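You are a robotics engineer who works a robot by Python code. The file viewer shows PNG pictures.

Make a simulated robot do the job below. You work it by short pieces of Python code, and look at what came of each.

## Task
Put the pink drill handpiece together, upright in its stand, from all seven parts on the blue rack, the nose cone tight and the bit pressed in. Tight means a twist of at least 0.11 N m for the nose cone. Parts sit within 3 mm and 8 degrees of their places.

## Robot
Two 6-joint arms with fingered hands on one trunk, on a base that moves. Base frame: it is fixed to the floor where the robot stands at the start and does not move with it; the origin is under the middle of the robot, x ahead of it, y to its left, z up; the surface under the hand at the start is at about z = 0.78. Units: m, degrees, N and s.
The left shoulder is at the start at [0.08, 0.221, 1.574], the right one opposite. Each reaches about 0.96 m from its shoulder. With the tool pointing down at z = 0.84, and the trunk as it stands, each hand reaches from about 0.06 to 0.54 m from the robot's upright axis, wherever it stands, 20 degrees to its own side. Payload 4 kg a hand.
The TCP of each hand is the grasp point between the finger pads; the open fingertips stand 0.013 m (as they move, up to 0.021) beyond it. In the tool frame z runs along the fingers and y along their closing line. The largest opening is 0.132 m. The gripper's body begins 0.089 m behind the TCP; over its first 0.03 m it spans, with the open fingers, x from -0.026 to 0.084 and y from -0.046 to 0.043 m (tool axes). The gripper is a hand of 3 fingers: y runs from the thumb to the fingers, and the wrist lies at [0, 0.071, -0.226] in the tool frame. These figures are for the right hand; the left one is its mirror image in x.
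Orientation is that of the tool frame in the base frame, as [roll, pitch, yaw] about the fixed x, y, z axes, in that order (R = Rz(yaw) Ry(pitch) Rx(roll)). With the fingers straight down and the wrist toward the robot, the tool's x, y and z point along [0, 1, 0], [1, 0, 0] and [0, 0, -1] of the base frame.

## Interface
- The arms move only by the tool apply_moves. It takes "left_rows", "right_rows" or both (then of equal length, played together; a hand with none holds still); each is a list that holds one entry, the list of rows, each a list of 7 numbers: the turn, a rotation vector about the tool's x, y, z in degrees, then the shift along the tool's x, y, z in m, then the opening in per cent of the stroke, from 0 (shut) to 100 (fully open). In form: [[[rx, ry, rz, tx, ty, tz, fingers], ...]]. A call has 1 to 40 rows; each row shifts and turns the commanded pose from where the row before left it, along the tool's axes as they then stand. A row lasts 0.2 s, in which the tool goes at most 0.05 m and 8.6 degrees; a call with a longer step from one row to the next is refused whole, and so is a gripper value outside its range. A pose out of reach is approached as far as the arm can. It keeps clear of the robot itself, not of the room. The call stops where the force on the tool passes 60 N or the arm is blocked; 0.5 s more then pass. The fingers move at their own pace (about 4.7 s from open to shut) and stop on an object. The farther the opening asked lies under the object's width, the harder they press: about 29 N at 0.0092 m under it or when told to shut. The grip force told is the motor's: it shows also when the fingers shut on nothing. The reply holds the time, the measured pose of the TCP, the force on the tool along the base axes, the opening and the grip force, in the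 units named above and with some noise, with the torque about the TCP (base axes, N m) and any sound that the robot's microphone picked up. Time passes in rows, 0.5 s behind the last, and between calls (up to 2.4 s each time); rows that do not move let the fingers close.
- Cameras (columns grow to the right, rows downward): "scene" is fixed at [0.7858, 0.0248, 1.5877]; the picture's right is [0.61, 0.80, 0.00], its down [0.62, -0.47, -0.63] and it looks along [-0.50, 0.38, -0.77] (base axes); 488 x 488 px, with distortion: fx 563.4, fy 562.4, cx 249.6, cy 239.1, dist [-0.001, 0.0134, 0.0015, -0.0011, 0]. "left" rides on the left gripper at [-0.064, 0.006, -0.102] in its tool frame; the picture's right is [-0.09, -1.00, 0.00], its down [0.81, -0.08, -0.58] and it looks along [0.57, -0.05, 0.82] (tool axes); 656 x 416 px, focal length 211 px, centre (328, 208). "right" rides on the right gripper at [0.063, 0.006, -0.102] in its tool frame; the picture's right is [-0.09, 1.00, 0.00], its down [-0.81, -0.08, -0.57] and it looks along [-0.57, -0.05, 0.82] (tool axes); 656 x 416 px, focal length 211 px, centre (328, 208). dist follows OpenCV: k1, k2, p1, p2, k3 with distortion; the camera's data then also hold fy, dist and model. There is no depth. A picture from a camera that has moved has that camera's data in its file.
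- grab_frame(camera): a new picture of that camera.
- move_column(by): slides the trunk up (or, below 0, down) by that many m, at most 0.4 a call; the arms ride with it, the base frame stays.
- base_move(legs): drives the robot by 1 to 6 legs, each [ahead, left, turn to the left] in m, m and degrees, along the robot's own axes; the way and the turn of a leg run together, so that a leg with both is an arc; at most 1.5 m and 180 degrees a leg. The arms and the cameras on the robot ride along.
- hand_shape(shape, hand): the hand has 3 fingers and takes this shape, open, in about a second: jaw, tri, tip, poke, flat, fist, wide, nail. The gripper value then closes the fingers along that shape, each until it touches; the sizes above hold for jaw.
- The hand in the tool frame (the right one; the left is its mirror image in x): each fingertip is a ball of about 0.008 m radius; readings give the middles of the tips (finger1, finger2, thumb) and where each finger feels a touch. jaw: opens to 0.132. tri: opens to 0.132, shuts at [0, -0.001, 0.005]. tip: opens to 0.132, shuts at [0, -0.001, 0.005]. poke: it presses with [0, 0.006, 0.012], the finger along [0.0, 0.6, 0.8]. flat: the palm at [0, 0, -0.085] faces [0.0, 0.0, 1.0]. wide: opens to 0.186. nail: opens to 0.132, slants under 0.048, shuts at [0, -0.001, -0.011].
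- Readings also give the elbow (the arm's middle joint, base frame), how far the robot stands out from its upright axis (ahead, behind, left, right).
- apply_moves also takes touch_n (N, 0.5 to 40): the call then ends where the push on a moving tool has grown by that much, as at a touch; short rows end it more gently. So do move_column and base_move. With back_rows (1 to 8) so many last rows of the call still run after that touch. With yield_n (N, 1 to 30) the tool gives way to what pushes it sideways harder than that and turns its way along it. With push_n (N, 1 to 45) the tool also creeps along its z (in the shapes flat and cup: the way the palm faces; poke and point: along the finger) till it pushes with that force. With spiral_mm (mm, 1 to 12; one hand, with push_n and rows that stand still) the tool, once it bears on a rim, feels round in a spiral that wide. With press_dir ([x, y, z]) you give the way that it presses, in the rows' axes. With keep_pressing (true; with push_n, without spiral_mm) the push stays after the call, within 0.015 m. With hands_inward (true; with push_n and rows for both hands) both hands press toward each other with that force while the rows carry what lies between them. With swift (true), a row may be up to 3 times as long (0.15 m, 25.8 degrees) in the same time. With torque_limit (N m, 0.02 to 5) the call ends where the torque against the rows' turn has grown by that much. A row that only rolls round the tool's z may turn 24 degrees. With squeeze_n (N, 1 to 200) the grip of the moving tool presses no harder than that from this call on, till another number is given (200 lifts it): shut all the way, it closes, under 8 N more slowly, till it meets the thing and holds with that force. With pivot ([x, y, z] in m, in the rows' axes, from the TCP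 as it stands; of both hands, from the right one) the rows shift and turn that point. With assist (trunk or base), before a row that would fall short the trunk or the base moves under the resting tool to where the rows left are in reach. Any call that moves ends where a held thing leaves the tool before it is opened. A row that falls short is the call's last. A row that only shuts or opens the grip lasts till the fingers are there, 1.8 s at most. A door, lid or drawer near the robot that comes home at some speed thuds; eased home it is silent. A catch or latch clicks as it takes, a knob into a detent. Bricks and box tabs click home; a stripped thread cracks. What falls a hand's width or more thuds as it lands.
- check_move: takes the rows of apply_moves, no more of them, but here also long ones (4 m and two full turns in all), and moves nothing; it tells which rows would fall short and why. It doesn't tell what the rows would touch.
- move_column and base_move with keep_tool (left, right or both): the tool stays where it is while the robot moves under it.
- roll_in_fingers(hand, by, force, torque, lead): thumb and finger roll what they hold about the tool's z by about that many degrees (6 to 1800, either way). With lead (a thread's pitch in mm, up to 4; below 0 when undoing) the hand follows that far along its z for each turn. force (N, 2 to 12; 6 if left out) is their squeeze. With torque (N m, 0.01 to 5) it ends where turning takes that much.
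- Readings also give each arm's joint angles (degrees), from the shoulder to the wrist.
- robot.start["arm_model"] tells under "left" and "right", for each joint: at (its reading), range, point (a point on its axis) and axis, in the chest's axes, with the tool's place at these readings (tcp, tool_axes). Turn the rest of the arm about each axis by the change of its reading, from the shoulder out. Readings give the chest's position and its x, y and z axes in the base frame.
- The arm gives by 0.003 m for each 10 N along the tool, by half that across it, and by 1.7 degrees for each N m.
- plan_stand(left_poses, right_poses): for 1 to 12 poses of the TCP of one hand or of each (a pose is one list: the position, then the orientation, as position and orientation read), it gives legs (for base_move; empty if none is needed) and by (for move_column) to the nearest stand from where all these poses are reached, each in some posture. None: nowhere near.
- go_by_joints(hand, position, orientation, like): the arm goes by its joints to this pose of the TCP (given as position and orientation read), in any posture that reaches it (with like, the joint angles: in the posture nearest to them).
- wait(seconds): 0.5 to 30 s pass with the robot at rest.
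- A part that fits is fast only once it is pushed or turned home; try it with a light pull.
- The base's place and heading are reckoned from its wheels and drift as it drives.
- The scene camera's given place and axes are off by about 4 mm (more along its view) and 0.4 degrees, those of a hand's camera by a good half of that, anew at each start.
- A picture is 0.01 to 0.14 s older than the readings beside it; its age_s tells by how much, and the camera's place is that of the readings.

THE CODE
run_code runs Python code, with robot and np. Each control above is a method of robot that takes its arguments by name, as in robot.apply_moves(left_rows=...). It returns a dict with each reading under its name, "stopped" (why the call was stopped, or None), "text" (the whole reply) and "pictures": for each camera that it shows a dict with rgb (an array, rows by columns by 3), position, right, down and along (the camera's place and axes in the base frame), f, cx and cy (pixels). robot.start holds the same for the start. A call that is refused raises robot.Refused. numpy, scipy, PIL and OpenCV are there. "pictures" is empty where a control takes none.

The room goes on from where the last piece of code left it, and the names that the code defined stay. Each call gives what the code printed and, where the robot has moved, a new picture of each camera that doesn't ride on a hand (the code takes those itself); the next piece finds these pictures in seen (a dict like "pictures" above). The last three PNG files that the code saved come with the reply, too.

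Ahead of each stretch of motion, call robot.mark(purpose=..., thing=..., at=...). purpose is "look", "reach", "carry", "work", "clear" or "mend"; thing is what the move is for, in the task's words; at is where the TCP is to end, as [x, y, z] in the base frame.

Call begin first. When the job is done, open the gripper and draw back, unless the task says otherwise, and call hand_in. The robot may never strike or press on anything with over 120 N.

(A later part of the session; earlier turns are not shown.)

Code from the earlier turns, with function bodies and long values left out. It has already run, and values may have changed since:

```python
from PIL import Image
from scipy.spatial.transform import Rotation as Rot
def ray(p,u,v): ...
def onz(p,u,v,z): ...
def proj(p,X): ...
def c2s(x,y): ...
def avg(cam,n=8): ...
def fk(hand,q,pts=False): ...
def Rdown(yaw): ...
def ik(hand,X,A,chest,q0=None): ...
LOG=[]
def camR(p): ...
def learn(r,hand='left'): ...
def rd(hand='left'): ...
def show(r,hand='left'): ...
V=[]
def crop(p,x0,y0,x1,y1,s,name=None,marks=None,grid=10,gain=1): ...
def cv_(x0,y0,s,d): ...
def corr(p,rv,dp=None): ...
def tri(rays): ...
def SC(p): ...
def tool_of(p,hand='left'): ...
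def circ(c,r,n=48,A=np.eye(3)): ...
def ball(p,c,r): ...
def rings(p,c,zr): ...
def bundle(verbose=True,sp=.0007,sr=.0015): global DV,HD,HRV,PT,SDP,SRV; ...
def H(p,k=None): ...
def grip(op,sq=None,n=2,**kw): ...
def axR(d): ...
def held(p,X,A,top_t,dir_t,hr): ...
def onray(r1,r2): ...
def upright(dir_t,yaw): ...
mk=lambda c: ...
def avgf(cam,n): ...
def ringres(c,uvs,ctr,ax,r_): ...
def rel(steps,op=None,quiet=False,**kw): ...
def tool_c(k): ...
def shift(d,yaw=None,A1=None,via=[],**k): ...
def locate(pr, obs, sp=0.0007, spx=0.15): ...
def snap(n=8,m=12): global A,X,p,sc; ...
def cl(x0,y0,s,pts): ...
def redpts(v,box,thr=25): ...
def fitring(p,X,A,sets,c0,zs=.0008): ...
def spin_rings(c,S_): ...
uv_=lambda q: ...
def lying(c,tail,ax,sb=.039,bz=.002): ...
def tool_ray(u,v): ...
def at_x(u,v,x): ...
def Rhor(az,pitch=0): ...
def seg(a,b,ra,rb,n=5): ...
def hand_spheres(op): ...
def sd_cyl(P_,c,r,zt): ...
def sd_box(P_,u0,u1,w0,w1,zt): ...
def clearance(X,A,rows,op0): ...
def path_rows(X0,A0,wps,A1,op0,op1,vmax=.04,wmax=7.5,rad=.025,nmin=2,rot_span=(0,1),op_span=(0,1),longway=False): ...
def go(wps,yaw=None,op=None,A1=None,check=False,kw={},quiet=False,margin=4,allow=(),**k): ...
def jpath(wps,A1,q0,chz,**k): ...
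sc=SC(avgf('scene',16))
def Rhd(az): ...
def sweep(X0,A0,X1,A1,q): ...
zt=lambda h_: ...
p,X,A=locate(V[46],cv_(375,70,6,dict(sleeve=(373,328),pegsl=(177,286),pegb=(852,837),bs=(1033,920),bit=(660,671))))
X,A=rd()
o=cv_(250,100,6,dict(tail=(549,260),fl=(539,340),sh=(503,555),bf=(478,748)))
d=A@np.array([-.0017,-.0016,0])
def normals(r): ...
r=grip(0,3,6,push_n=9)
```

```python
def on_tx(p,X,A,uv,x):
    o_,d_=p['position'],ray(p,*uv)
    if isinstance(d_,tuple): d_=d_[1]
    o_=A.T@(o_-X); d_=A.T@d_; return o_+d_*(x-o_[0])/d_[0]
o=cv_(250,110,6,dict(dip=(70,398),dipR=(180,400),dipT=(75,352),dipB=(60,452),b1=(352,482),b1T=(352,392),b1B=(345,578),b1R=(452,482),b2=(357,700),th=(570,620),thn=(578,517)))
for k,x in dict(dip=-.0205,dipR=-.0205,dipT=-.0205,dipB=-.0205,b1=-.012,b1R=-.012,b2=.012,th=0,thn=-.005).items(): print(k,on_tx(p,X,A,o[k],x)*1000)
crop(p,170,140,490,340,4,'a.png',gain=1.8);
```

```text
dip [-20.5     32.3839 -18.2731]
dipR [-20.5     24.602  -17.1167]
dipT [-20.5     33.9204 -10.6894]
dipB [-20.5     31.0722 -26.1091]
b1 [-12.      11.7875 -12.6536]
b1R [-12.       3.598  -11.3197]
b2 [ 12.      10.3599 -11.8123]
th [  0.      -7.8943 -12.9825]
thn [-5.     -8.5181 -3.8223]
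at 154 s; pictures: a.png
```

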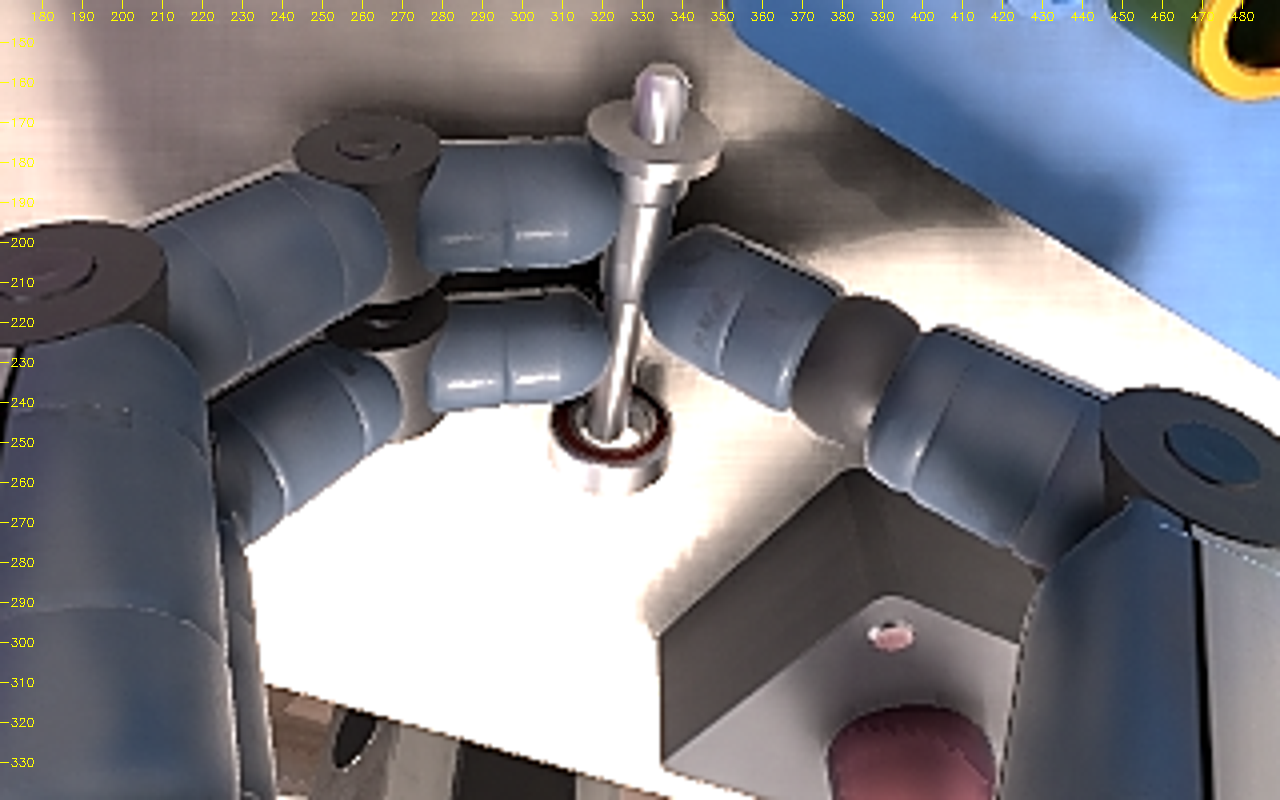

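```python
rows=[[a,0,0,0,0,0,0] for a in (1.5,2,2,1.5,0,0)]
cm=robot.check_move(left_rows=[rows]); assert 'every row is in reach' in cm['text'],cm['text']
X,A=rd(); print(clearance(X,A,rows,4))
r=robot.apply_moves(left_rows=[rows],push_n=9,pivot=[0,-.006,-.004]); LOG.append(r); show(r); normals(r)
snap()
crop(p,250,110,400,290,6,'b.png');
```

```text
{'table': -0.6, 'stand': 28.7, 'rack': 9.8, 'box': 32.8, 'body': 44.2, 'cone': 52.9, 'bit': 23.9, 'sleeve': 29.4, 'rhand': 195.3}
t 154.9 stop: None
  position [0.4819, 0.4185, 0.7787]; orientation [-173.0, 0.5, -139.8]; force [-1.4, 0.9, 8.6]; mean force [-0.95, 0.16, 9.28]; moment [0.04, 0.01, 0.01]; opening 0.0039; grip_force 2.1; shape nail; fingertips [[-0.0124, 0.0094, -0.0113], [0.0116, 0.0098, -0.0117], [-0.0001, -0.0099, -0.012]]; touch [[-0.0118, 0.0077, -0.0067], [0.0116, 0.0074, -0.0071], [0.0001, -0.0041, -0.0109]]; joint angles [38.8, 15.4, 0.0, 49.8, 50.1, -72.0, 71.7]; joints allow a turn about the tool's z of [50.0, -70.0]
  # chest position: [0.0025, 0.0014, 1.5244]
    [-12.4   9.4 -11.3] [ 0.6 -1.7  4.6] wedge 70.0
    [ 11.6   9.8 -11.7] [ 0.  -2.4  4.6] wedge 62.0
    [ -0.1  -9.9 -12. ] [0.2 5.8 1.1] wedge 11.0
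view 55 [0.4816 0.4171 0.7794]
at 155 s; pictures: scene, b.png
```

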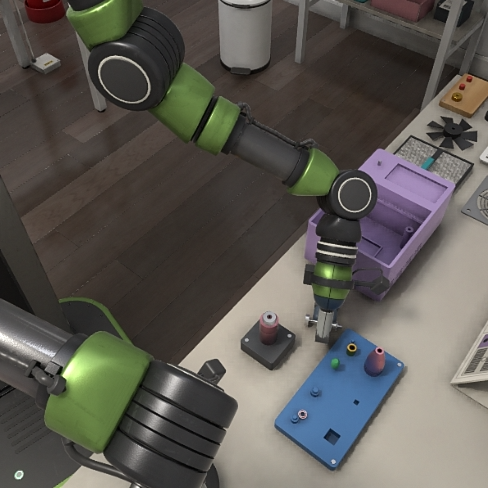

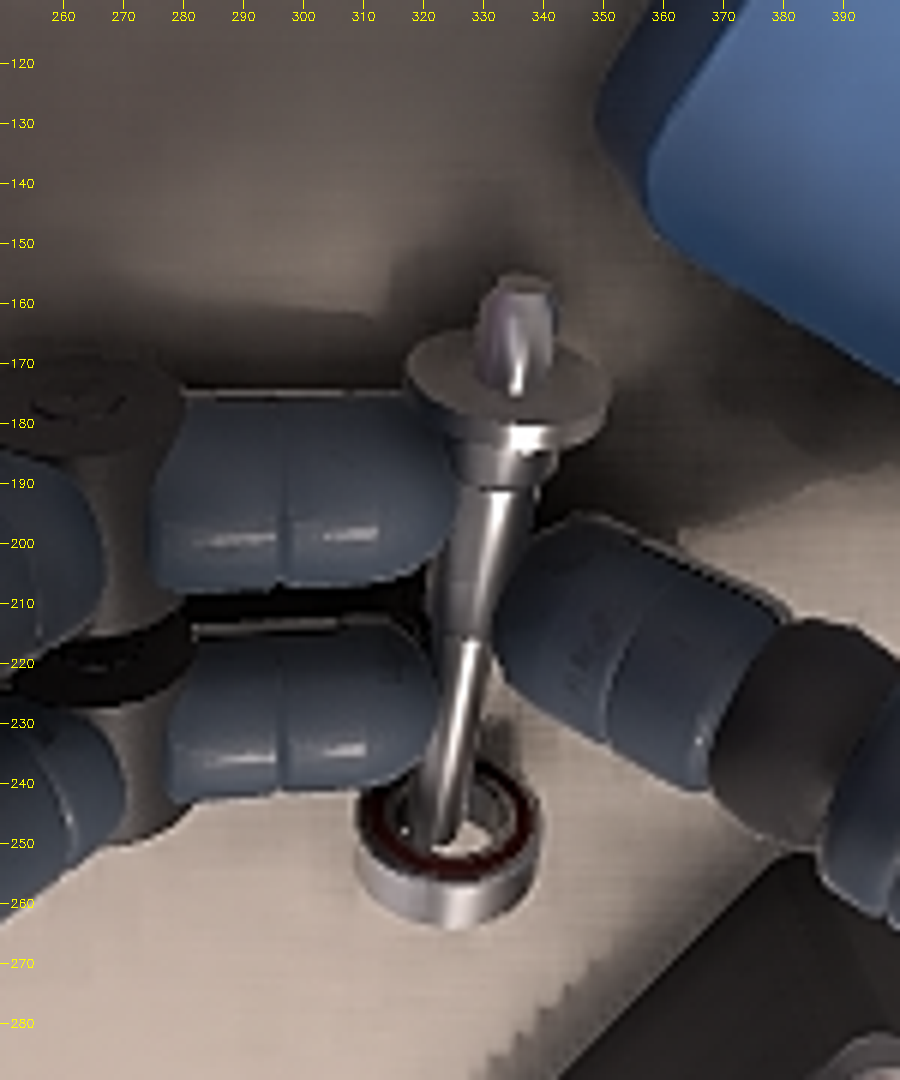

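```python
def lift_rows(A,steps,op=0):
    rows=[];Ac=A.copy()
    for dx,dz,dth in steps:
        d=Ac.T@np.array([0,0,dz])+[dx,0,0]
        rows.append([0,dth,0,*map(float,d),op]); Ac=Ac@Rot.from_rotvec([0,np.radians(dth),0]).as_matrix()
    return rows
X,A=rd()
rows=lift_rows(A,[(.0005,.002,0),(.001,.0015,0),(.0015,.001,0),(0,.004,3),(0,.004,3)])
r=robot.apply_moves(left_rows=[rows]); LOG.append(r); show(r); normals(r)
snap()
crop(p,250,110,400,290,6,'b.png');
```

```text
t 156.5 stop: None
  position [0.4797, 0.4161, 0.7864]; orientation [-173.1, -5.7, -140.7]; force [-0.3, -0.7, 0.1]; moment [0.0, 0.01, -0.01]; opening 0.0004; grip_force 2.9; shape nail; fingertips [[-0.0113, 0.0078, -0.0122], [0.0111, 0.0074, -0.0108], [-0.0005, -0.0082, -0.0131]]; joint angles [38.8, 19.0, 0.0, 46.1, 48.7, -76.6, 75.9]; joints allow a turn about the tool's z of [30.0, -70.0]
  # chest position: [0.004, 0.0017, 1.5235]
    [-11.3   7.8 -12.2] None
    [ 11.1   7.4 -10.8] None
    [ -0.5  -8.2 -13.1] None
view 56 [0.4796 0.4146 0.7866]
at 157 s; pictures: scene, b.png
```

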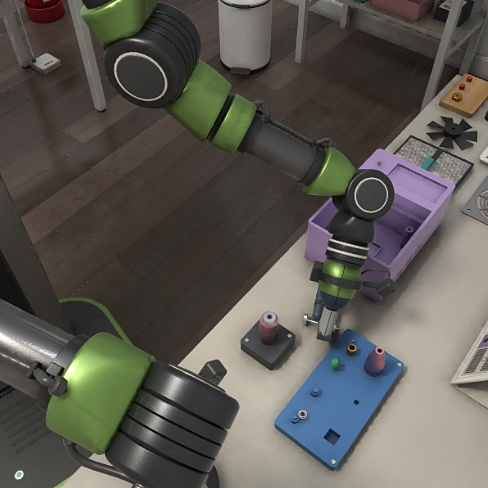

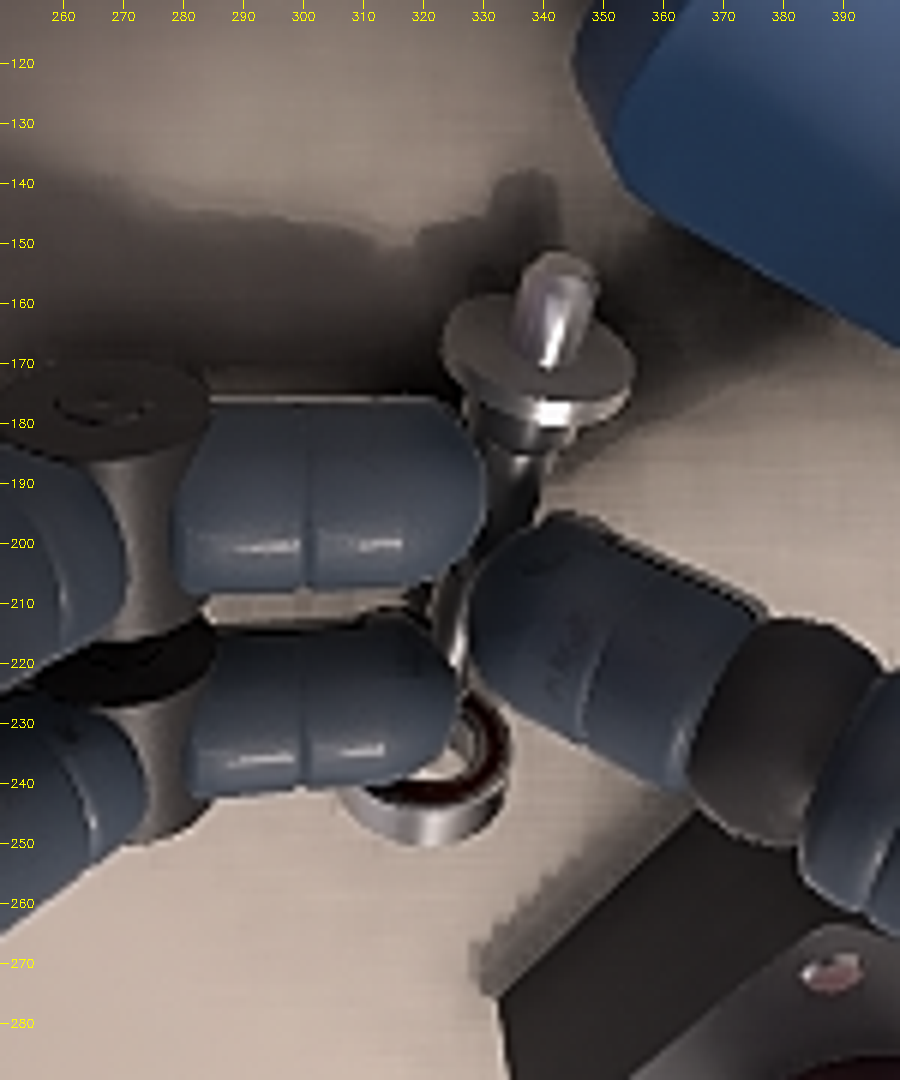

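```python
for i,v in enumerate(V): print(i,tool_of(v)[0],end=' | ')
for i in (0,1,2,3,4,5,6,7):
    r=LOG[i]; print('\n',i,r['clock'],r['left_position'],r['left_opening'],r['left_grip_force'],r['left_force']); normals(r)
crop(sc,280,290,380,370,10,'c.png');
```

```text
0 [0.4599 0.3837 1.0314] | 1 [0.4592 0.3833 0.9313] | 2 [0.5668 0.3279 0.9105] | 3 [0.6307 0.3018 0.8681] | 4 [0.6292 0.3003 0.843 ] | 5 [0.6294 0.3001 0.8428] | 6 [0.6294 0.3002 0.8873] | 7 [0.4526 0.3264 0.8813] | 8 [0.4513 0.3271 0.8704] | 9 [0.462  0.3252 0.8972] | 10 [0.6147 0.3635 0.8642] | 11 [0.6171 0.3602 0.8446] | 12 [0.6195 0.3595 0.8448] | 13 [0.6177 0.3606 0.8514] | 14 [0.4579 0.3175 0.939 ] | 15 [0.4592 0.3187 0.9271] | 16 [0.4606 0.3193 0.9136] | 17 [0.4585 0.319  0.9109] | 18 [0.4734 0.2999 0.9119] | 19 [0.5516 0.3332 0.8322] | 20 [0.5519 0.3358 0.796 ] | 21 [0.5519 0.3355 0.7961] | 22 [0.5529 0.3362 0.8177] | 23 [0.4522 0.323  0.9313] | 24 [0.4546 0.3222 0.8993] | 25 [0.4569 0.3244 0.8719] | 26 [0.4597 0.3279 0.9439] | 27 [0.5499 0.4142 0.8381] | 28 [0.5101 0.3492 0.8248] | 29 [0.5113 0.3502 0.7947] | 30 [0.5114 0.3503 0.795 ] | 31 [0.5101 0.3513 0.7963] | 32 [0.5117 0.3511 0.7968] | 33 [0.5048 0.3777 0.7959] | 34 [0.4748 0.4205 0.7967] | 35 [0.4818 0.4071 0.8183] | 36 [0.483  0.4077 0.7946] | 37 [0.4827 0.4074 0.7948] | 38 [0.4819 0.4071 0.8144] | 39 [0.4793 0.4094 0.8147] | 40 [0.4791 0.4099 0.7952] | 41 [0.4659 0.4012 0.7967] | 42 [0.4575 0.396  0.8153] | 43 [0.4589 0.3963 0.7951] | 44 [0.4631 0.4012 0.7956] | 45 [0.4629 0.4011 0.7955] | 46 [0.483  0.4204 0.8197] | 47 [0.4831 0.4204 0.795 ] | 48 [0.483  0.4203 0.7947] | 49 [0.4797 0.4175 0.8162] | 50 [0.4815 0.4155 0.8502] | 51 [0.478  0.418  0.7948] | 52 [0.4823 0.4173 0.7783] | 53 [0.4822 0.4168 0.7792] | 54 [0.4814 0.4182 0.7787] |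 55 [0.4816 0.4171 0.7794] | 56 [0.4796 0.4146 0.7866] | 
 0 5.1 [0.4584, 0.3841, 1.0301] 0.0727 0.1 [-0.3, -0.4, -0.4]
    [-12.5  45.5   4.8] None
    [11.9 44.9  5. ] None
    [  0.7 -44.3   3.7] None

 1 8.5 [0.5641, 0.3297, 0.9105] 0.0727 0.0 [0.5, 0.9, 0.0]
    [-12.5  45.5   4.8] None
    [11.9 44.9  5. ] None
    [  0.7 -44.3   3.7] None

 2 10.4 [0.6304, 0.3023, 0.8679] 0.0512 0.1 [1.1, -0.1, 0.0]
    [-11.5  32.8   4.7] None
    [11.9 33.2  4.7] None
    [  0.  -33.7   4.5] None

 3 11.7 [0.6287, 0.3013, 0.8421] 0.0401 0.2 [0.5, 0.0, -0.2]
    [-11.9  28.    4.8] None
    [11.5 27.4  5. ] None
    [  0.1 -28.7   4.1] None

 4 13.5 [0.6288, 0.3011, 0.842] 0.0212 14.8 [0.4, 0.2, -0.1]
    [-11.7  18.4   5.5] [ 4.1 -4.7 -0.6] wedge -7.0
    [11.4 19.7  5.4] [-3.9 -5.5 -0.1] wedge -1.0
    [ -0.4 -16.7   2.7] [0.2 6.3 0.5] wedge 5.0

 5 15.2 [0.6296, 0.3001, 0.8873] 0.0207 15.0 [1.2, 0.6, -0.5]
    [-12.2  16.1   4.5] [ 4.6 -3.5 -0.7] wedge -11.0
    [11.6 19.4  5.1] [-2.2 -3.6 -0.1] wedge -2.0
    [ -0.4 -16.7   2.7] [1.  5.4 0.4] wedge 4.0

 6 18.1 [0.453, 0.3274, 0.8812] 0.0202 15.1 [1.3, 0.1, -1.8]
    [-12.2  16.1   4.5] [ 4.1 -4.6 -0.2] wedge -2.0
    [11.8 18.8  4.9] [-2.8 -3.2  0.5] wedge 9.0
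    [  1.2 -16.5   4.3] [ 0.1  5.3 -0.5] wedge -5.0

 7 19.3 [0.4508, 0.3267, 0.8706] 0.0202 14.2 [-0.2, 0.0, -1.4]
    [-12.2  16.1   4.5] [ 3.4 -5.  -0.3] wedge -3.0
    [11.8 18.8  4.9] [-3.3 -2.8  0.1] wedge 2.0
    [  1.2 -16.5   4.3] [0.5 5.9 0.3] wedge 3.0
at 157 s; pictures: c.png
```

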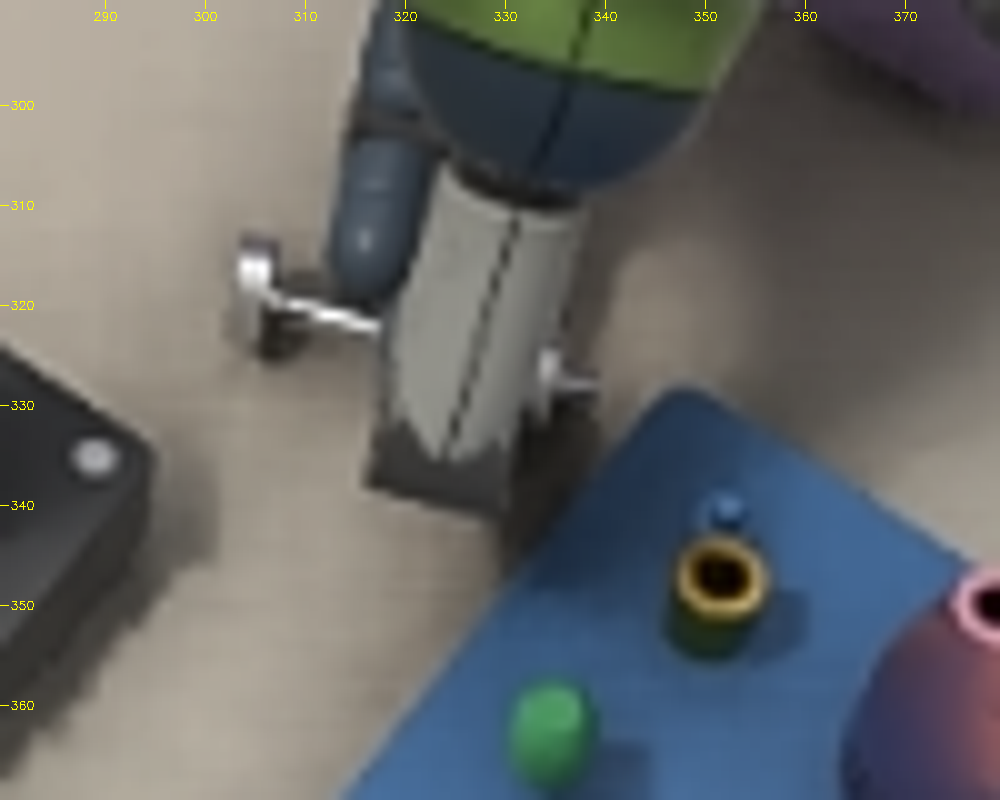

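```python
def strip(ks,box,s,name,gain=1.3):
    a=np.hstack([crop(V[k],*box,s,gain=gain) for k in ks]); Image.fromarray(a).save(name)
strip([12,13,14,15,16],(305,110,355,215),7,'a.png')
strip([21,22,23,24,25],(300,170,356,240),6,'b.png')
strip([5,6,7,8],(285,100,375,250),5,'c.png')
```

```text
at 157 s; pictures: a.png, b.png, c.png
```

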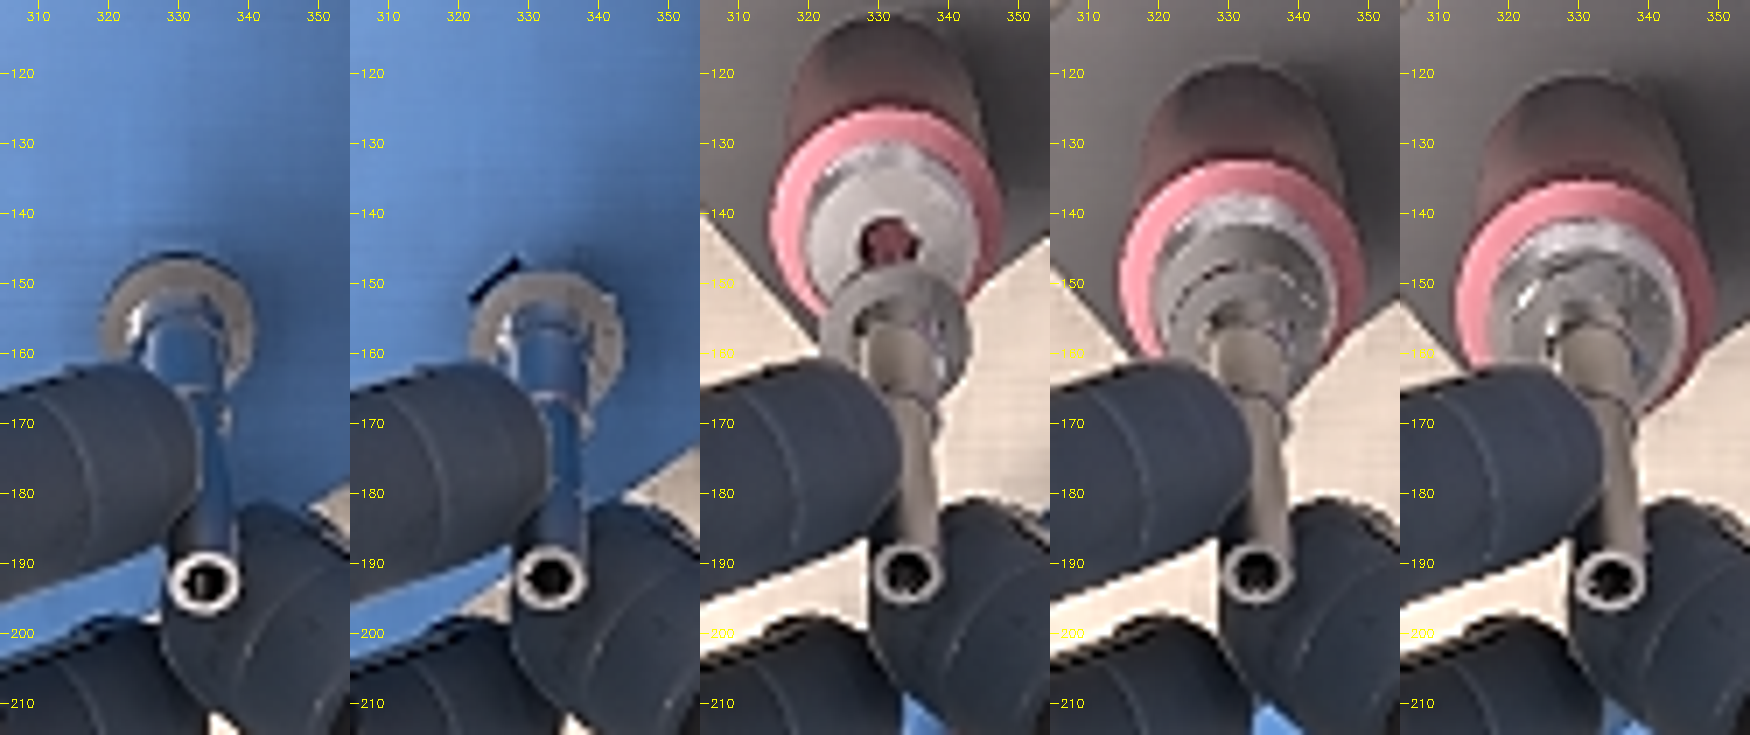

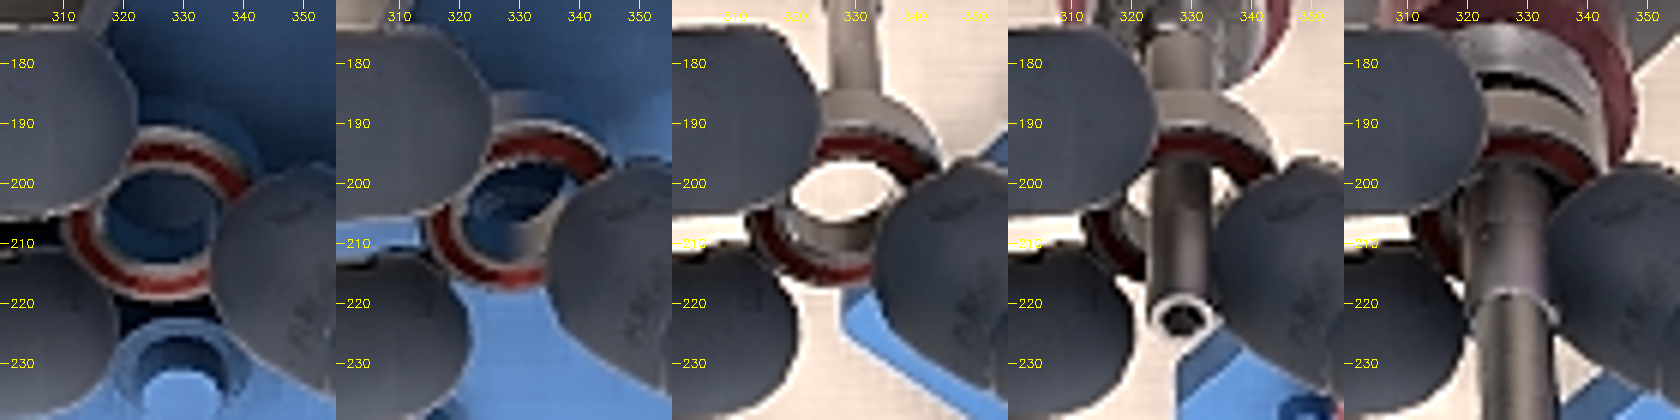

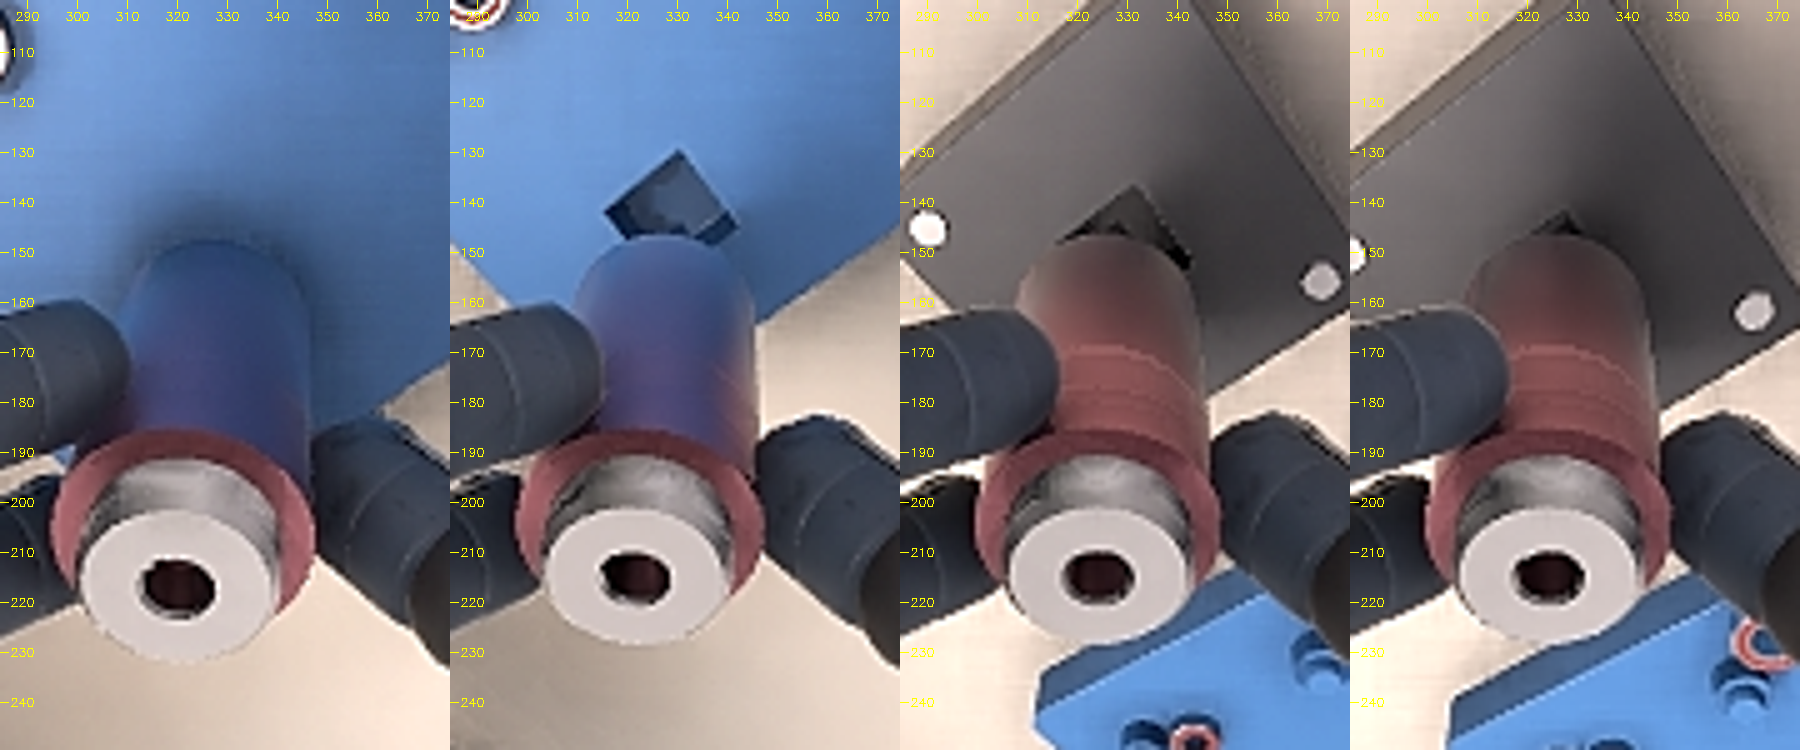

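```python
robot.mark(purpose='mend',thing='spindle',at=[0.480,0.4165,0.784])
r=grip(14,None,1)
if r['left_opening']<.012: r=grip(14,None,1)
r=shift([0,0,-.001],yaw=216,vmax=.003,wmax=4,margin=2)
snap()
crop(p,250,110,400,290,6,'b.png');crop(sc,280,290,380,370,10,'c.png');
```

```text
t 157.5 stop: None
  position [0.48, 0.4161, 0.7864]; orientation [-173.1, -5.7, -140.7]; force [0.8, 0.5, -0.2]; mean force [0.03, -0.01, 0.27]; moment [-0.01, -0.02, 0.02]; opening 0.0185; grip_force 0.1; shape nail; fingertips [[-0.0115, 0.0172, -0.0096], [0.0114, 0.0175, -0.01], [0.0002, -0.0179, -0.0119]]; joint angles [38.7, 19.1, 0.0, 45.9, 48.8, -76.6, 75.8]; joints allow a turn about the tool's z of [30.0, -70.0]
  # chest position: [0.004, 0.0017, 1.5235]
4 rows; clearance {'table': 5.0, 'stand': 22.6, 'rack': 12.7, 'box': 29.6, 'bit': 24.1, 'sleeve': 31.2}
t 158.8 stop: None
  position [0.4798, 0.4153, 0.7851]; orientation [-179.8, 0.0, -143.7]; force [-0.1, -0.1, 0.9]; moment [0.01, 0.02, -0.04]; opening 0.0185; grip_force 0.1; shape nail; fingertips [[-0.0115, 0.0172, -0.0096], [0.0114, 0.0175, -0.01], [0.0002, -0.0179, -0.0119]]; joint angles [35.3, 14.0, 0.0, 55.4, 42.3, -73.7, 76.9]; joints allow a turn about the tool's z of [80.0, -70.0]
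  # chest position: [0.0039, 0.0015, 1.5235]
view 57 [0.4804 0.415  0.7868]
at 159 s; pictures: scene, b.png, c.png
```

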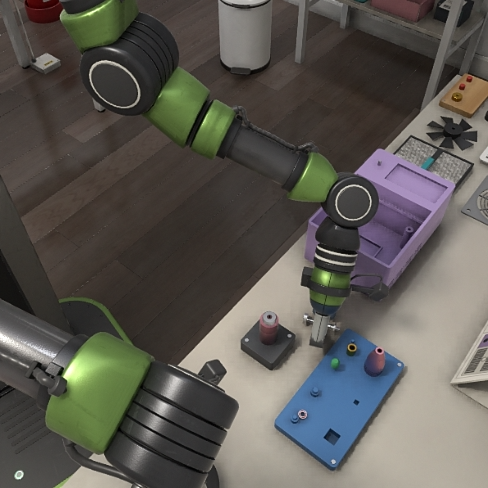

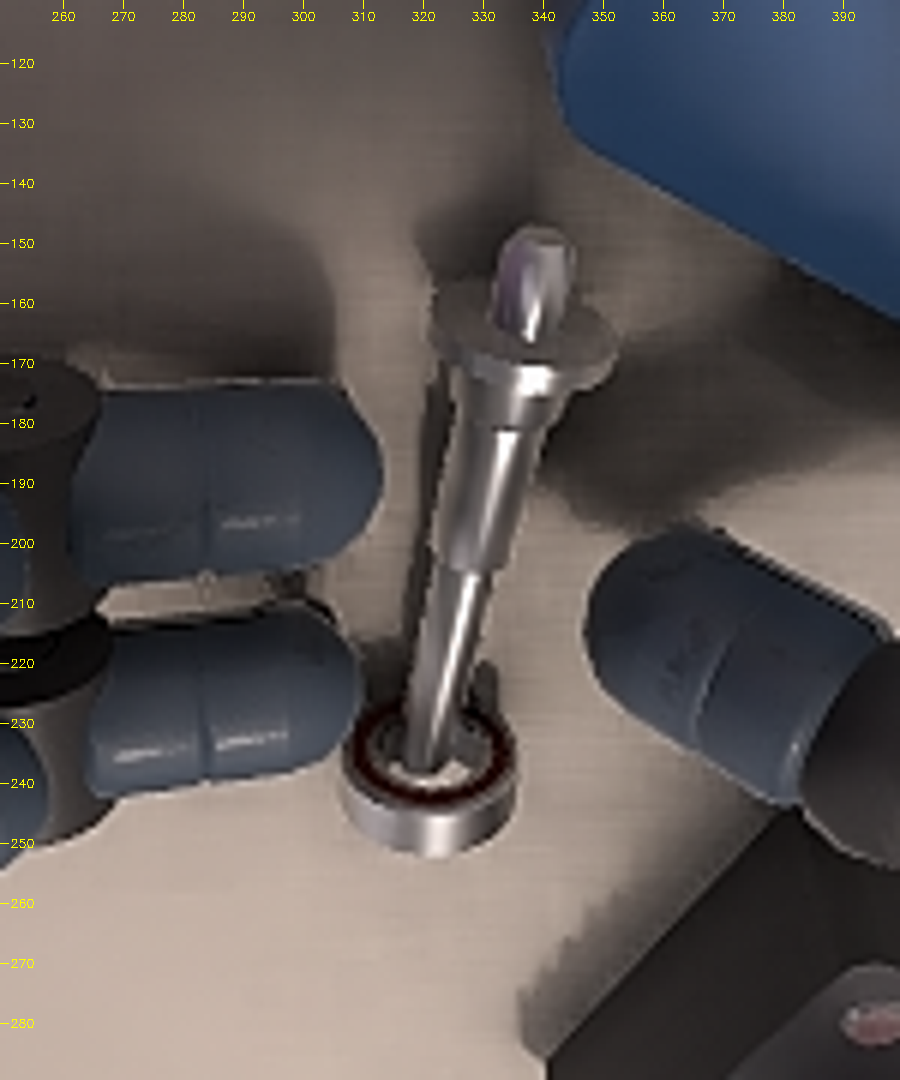

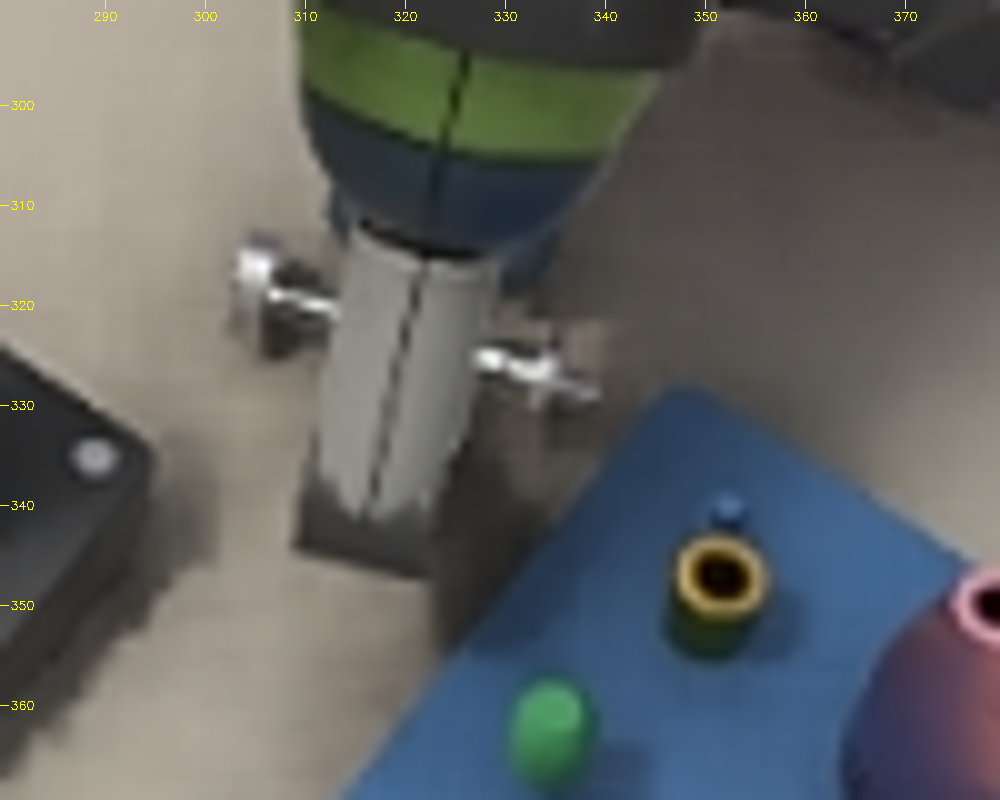

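```python
o=cv_(250,110,6,dict(tail=(539,243),fl=(526,332),sh=(471,548),bf=(430,752)))
T={}
for k,z in dict(tail=.008,fl=.008,sh=.0077,bf=.0095).items():
    q=onz(p,*o[k],X[2]-(.7855-.7812)+z); T[k]=A.T@(q-X); print(k,T[k])
ang=np.degrees(np.arctan2(*(T['sh']-T['tail'])[[1,0]])); print(ang)
d=A@np.array([T['sh'][0]-.0012,T['sh'][1]+.0003,0]); d[2]=-.0022
r=shift(d,yaw=216.3-ang,vmax=.002,wmax=3,margin=2)
snap(4,2); crop(p,250,110,400,290,6,'a.png');
r=grip(0,12,3); normals(r)
snap()
crop(p,250,110,400,290,6,'b.png');
```

```text
tail [-0.0302 -0.0017 -0.0037]
fl [-0.0225 -0.0016 -0.0037]
sh [-0.0004  0.0009 -0.0034]
bf [ 0.024   0.0028 -0.0052]
4.887125839632981
2 rows; clearance {'table': 6.3, 'stand': 21.4, 'rack': 12.8, 'box': 33.4, 'bit': 24.1, 'sleeve': 35.1}
t 159.7 stop: None
  position [0.4805, 0.4171, 0.7834]; orientation [-180.0, 0.2, -148.9]; force [-0.2, -0.6, -0.5]; moment [-0.02, -0.02, 0.0]; opening 0.0185; grip_force 0.0; shape nail; fingertips [[-0.0115, 0.0172, -0.0096], [0.0114, 0.0175, -0.01], [0.0002, -0.0179, -0.0119]]; joint angles [35.4, 15.6, 0.0, 52.7, 41.5, -76.0, 72.3]; joints allow a turn about the tool's z of [60.0, -80.0]
  # chest position: [0.004, 0.0016, 1.5235]
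view 58 [0.4802 0.4165 0.7848]
t 161.5 stop: None
  position [0.4806, 0.4172, 0.7835]; orientation [179.9, 0.3, -148.9]; force [0.0, 0.0, 0.3]; mean force [-0.02, 0.1, 0.28]; moment [-0.03, -0.02, -0.02]; opening 0.0001; grip_force 12.3; shape nail; fingertips [[-0.0127, 0.0075, -0.0098], [0.0115, 0.0072, -0.0109], [-0.0001, -0.0091, -0.0126]]; touch [[-0.0149, 0.0016, -0.0029], [0.0165, 0.0018, -0.0035], [-0.0045, -0.0059, -0.0032]]; joint angles [35.3, 15.6, 0.0, 52.8, 41.5, -75.9, 72.3]; joints allow a turn about the tool's z of [60.0, -80.0]
  # chest position: [0.0039, 0.0016, 1.5235]
    [-12.7   7.5  -9.8] [-2.2 -5.9  6.9] wedge 49.0
    [ 11.5   7.2 -10.9] [ 5.  -5.4  7.4] wedge 54.0
    [ -0.1  -9.1 -12.6] [-4.4  3.2  9.4] wedge 71.0
view 59 [0.4804 0.4166 0.7849]
at 162 s; pictures: scene, a.png, b.png
```

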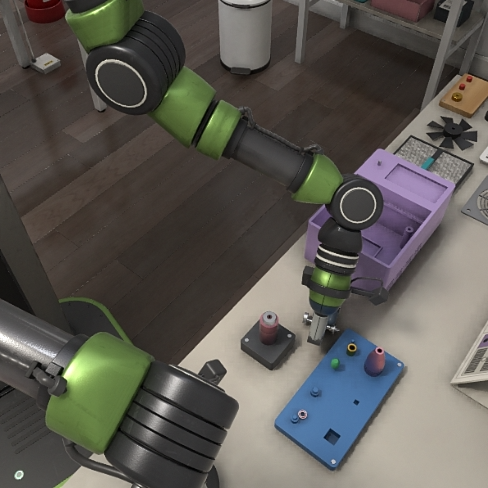

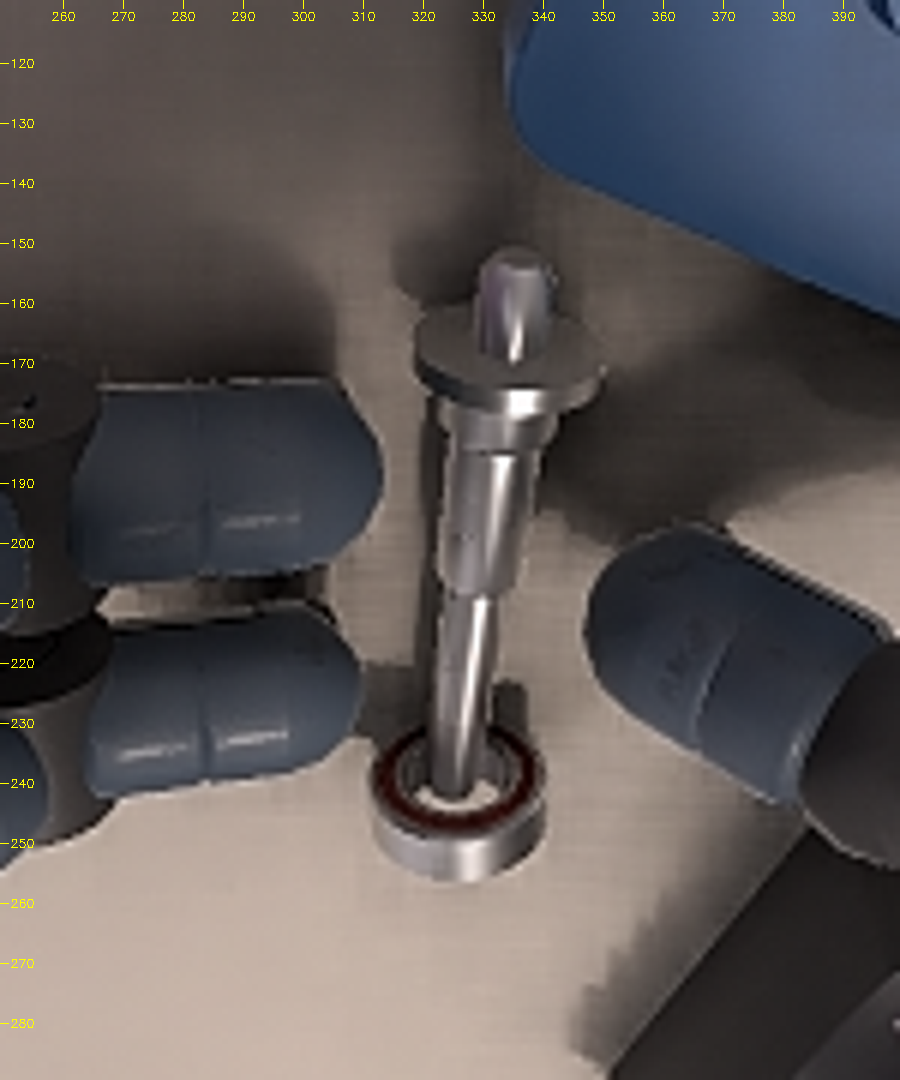

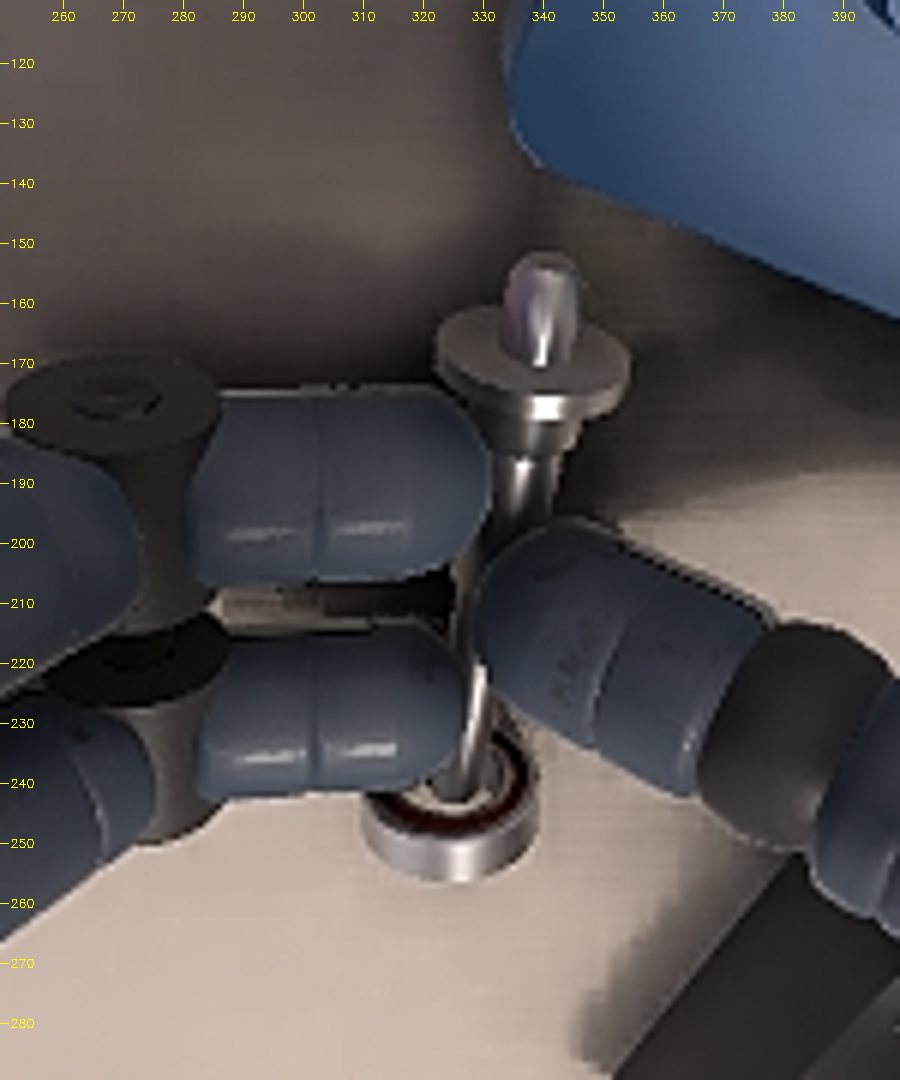

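```python
X,A=rd()
rows=lift_rows(A,[(.0005,.001,0),(.0015,.001,0),(.0015,.0005,0),(0,.003,2),(0,.004,3),(0,.003,3)])
r=robot.apply_moves(left_rows=[rows]); LOG.append(r); show(r); normals(r)
snap()
crop(p,250,110,400,290,6,'b.png');crop(sc,280,290,380,370,10,'c.png');
```

```text
t 163.3 stop: None
  position [0.4767, 0.4149, 0.7955]; orientation [-179.8, -7.9, -148.9]; force [0.7, -0.8, -0.6]; moment [0.01, 0.0, 0.0]; opening 0.0; grip_force 12.4; shape nail; fingertips [[-0.0127, 0.0075, -0.0098], [0.012, 0.0013, -0.013], [0.0007, -0.0072, -0.0131]]; touch [[-0.007, 0.0036, -0.0032], None, [-0.0037, -0.0036, -0.0052]]; joint angles [35.2, 20.7, 0.0, 47.0, 40.0, -81.4, 77.6]; joints allow a turn about the tool's z of [30.0, -80.0]
  # chest position: [0.0042, 0.0018, 1.5235]
    [-12.7   7.5  -9.8] [ 5.7 -3.9  6.6] wedge 59.0
    [ 12.    1.3 -13. ] None
    [  0.7  -7.2 -13.1] [-4.4  3.6  7.9] wedge 66.0
view 60 [0.4771 0.4145 0.7953]
at 163 s; pictures: scene, b.png, c.png
```

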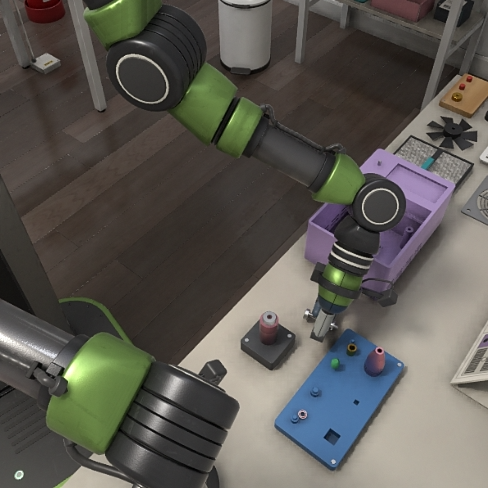

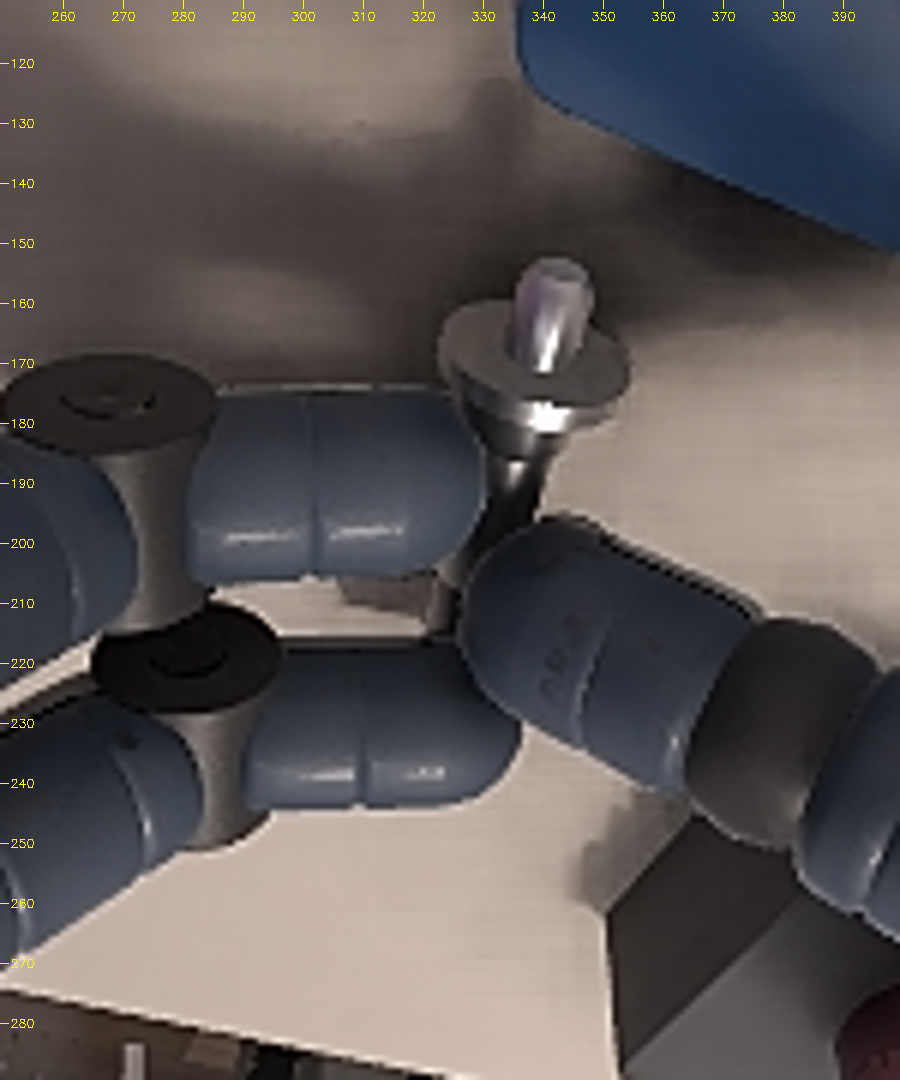

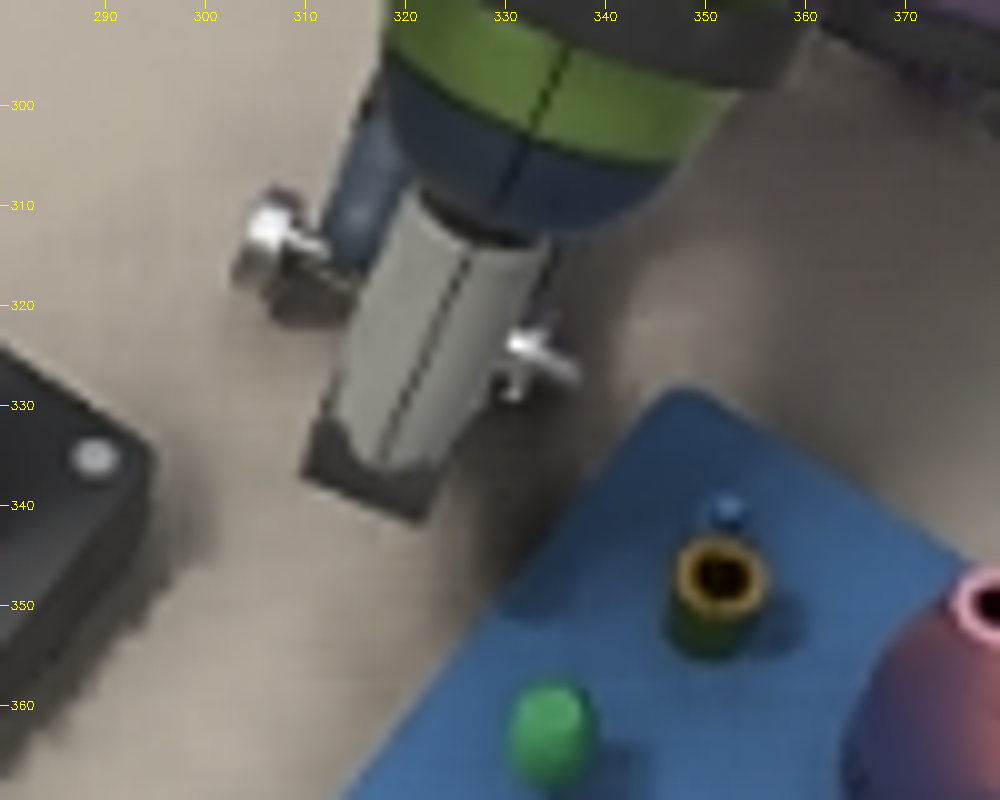

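```python
def sp_draw(c,tail,ax,sb=None,boff=np.zeros(3)):
    ax=ax/np.linalg.norm(ax); Q=axR(ax)
    m=[(proj(c,circ(tail+ax*s,r_,A=Q)),(0,255,0)) for s,r_ in [(0,.003),(.0077,.008),(.0097,.008),(.0157,.0048),(.0317,.004),(.0596,.003)]]
    if sb: m+=[(proj(c,circ(tail+ax*s+boff,.0095,A=Q)),(0,255,255)) for s in (sb,sb+.006)]
    return m
def ax_t(ay,az): return np.array([1,np.tan(np.radians(ay)),np.tan(np.radians(az))])/np.linalg.norm([1,np.tan(np.radians(ay)),np.tan(np.radians(az))])
ims=[];ims2=[]
for ay,az in [(8,8),(10,14),(10,20)]:
    a_=ax_t(ay,az); t_=np.array([-.0053,-.0002,-.004])-a_*.0245
    tl=X+A@t_; ax=A@a_; print(ay,az,tl,tl+ax*.055)
    ims.append(crop(p,300,140,370,250,7,gain=1.5,marks=sp_draw(p,tl,ax,.051,np.array([0,0,-.002]))))
    ims2.append(crop(sc,295,300,345,340,11,marks=sp_draw(sc,tl,ax,.051,np.array([0,0,-.002]))))
Image.fromarray(np.hstack(ims+[crop(p,300,140,370,250,7,gain=2.5)])).save('a.png');Image.fromarray(np.hstack(ims2)).save('b.png')
```

```text
8 8 [0.5046 0.427  0.7986] [0.4541 0.4053 0.7986]
10 14 [0.5048 0.4262 0.8011] [0.4539 0.4062 0.7954]
10 20 [0.5044 0.4261 0.8036] [0.4544 0.4063 0.7923]
at 163 s; pictures: a.png, b.png
```

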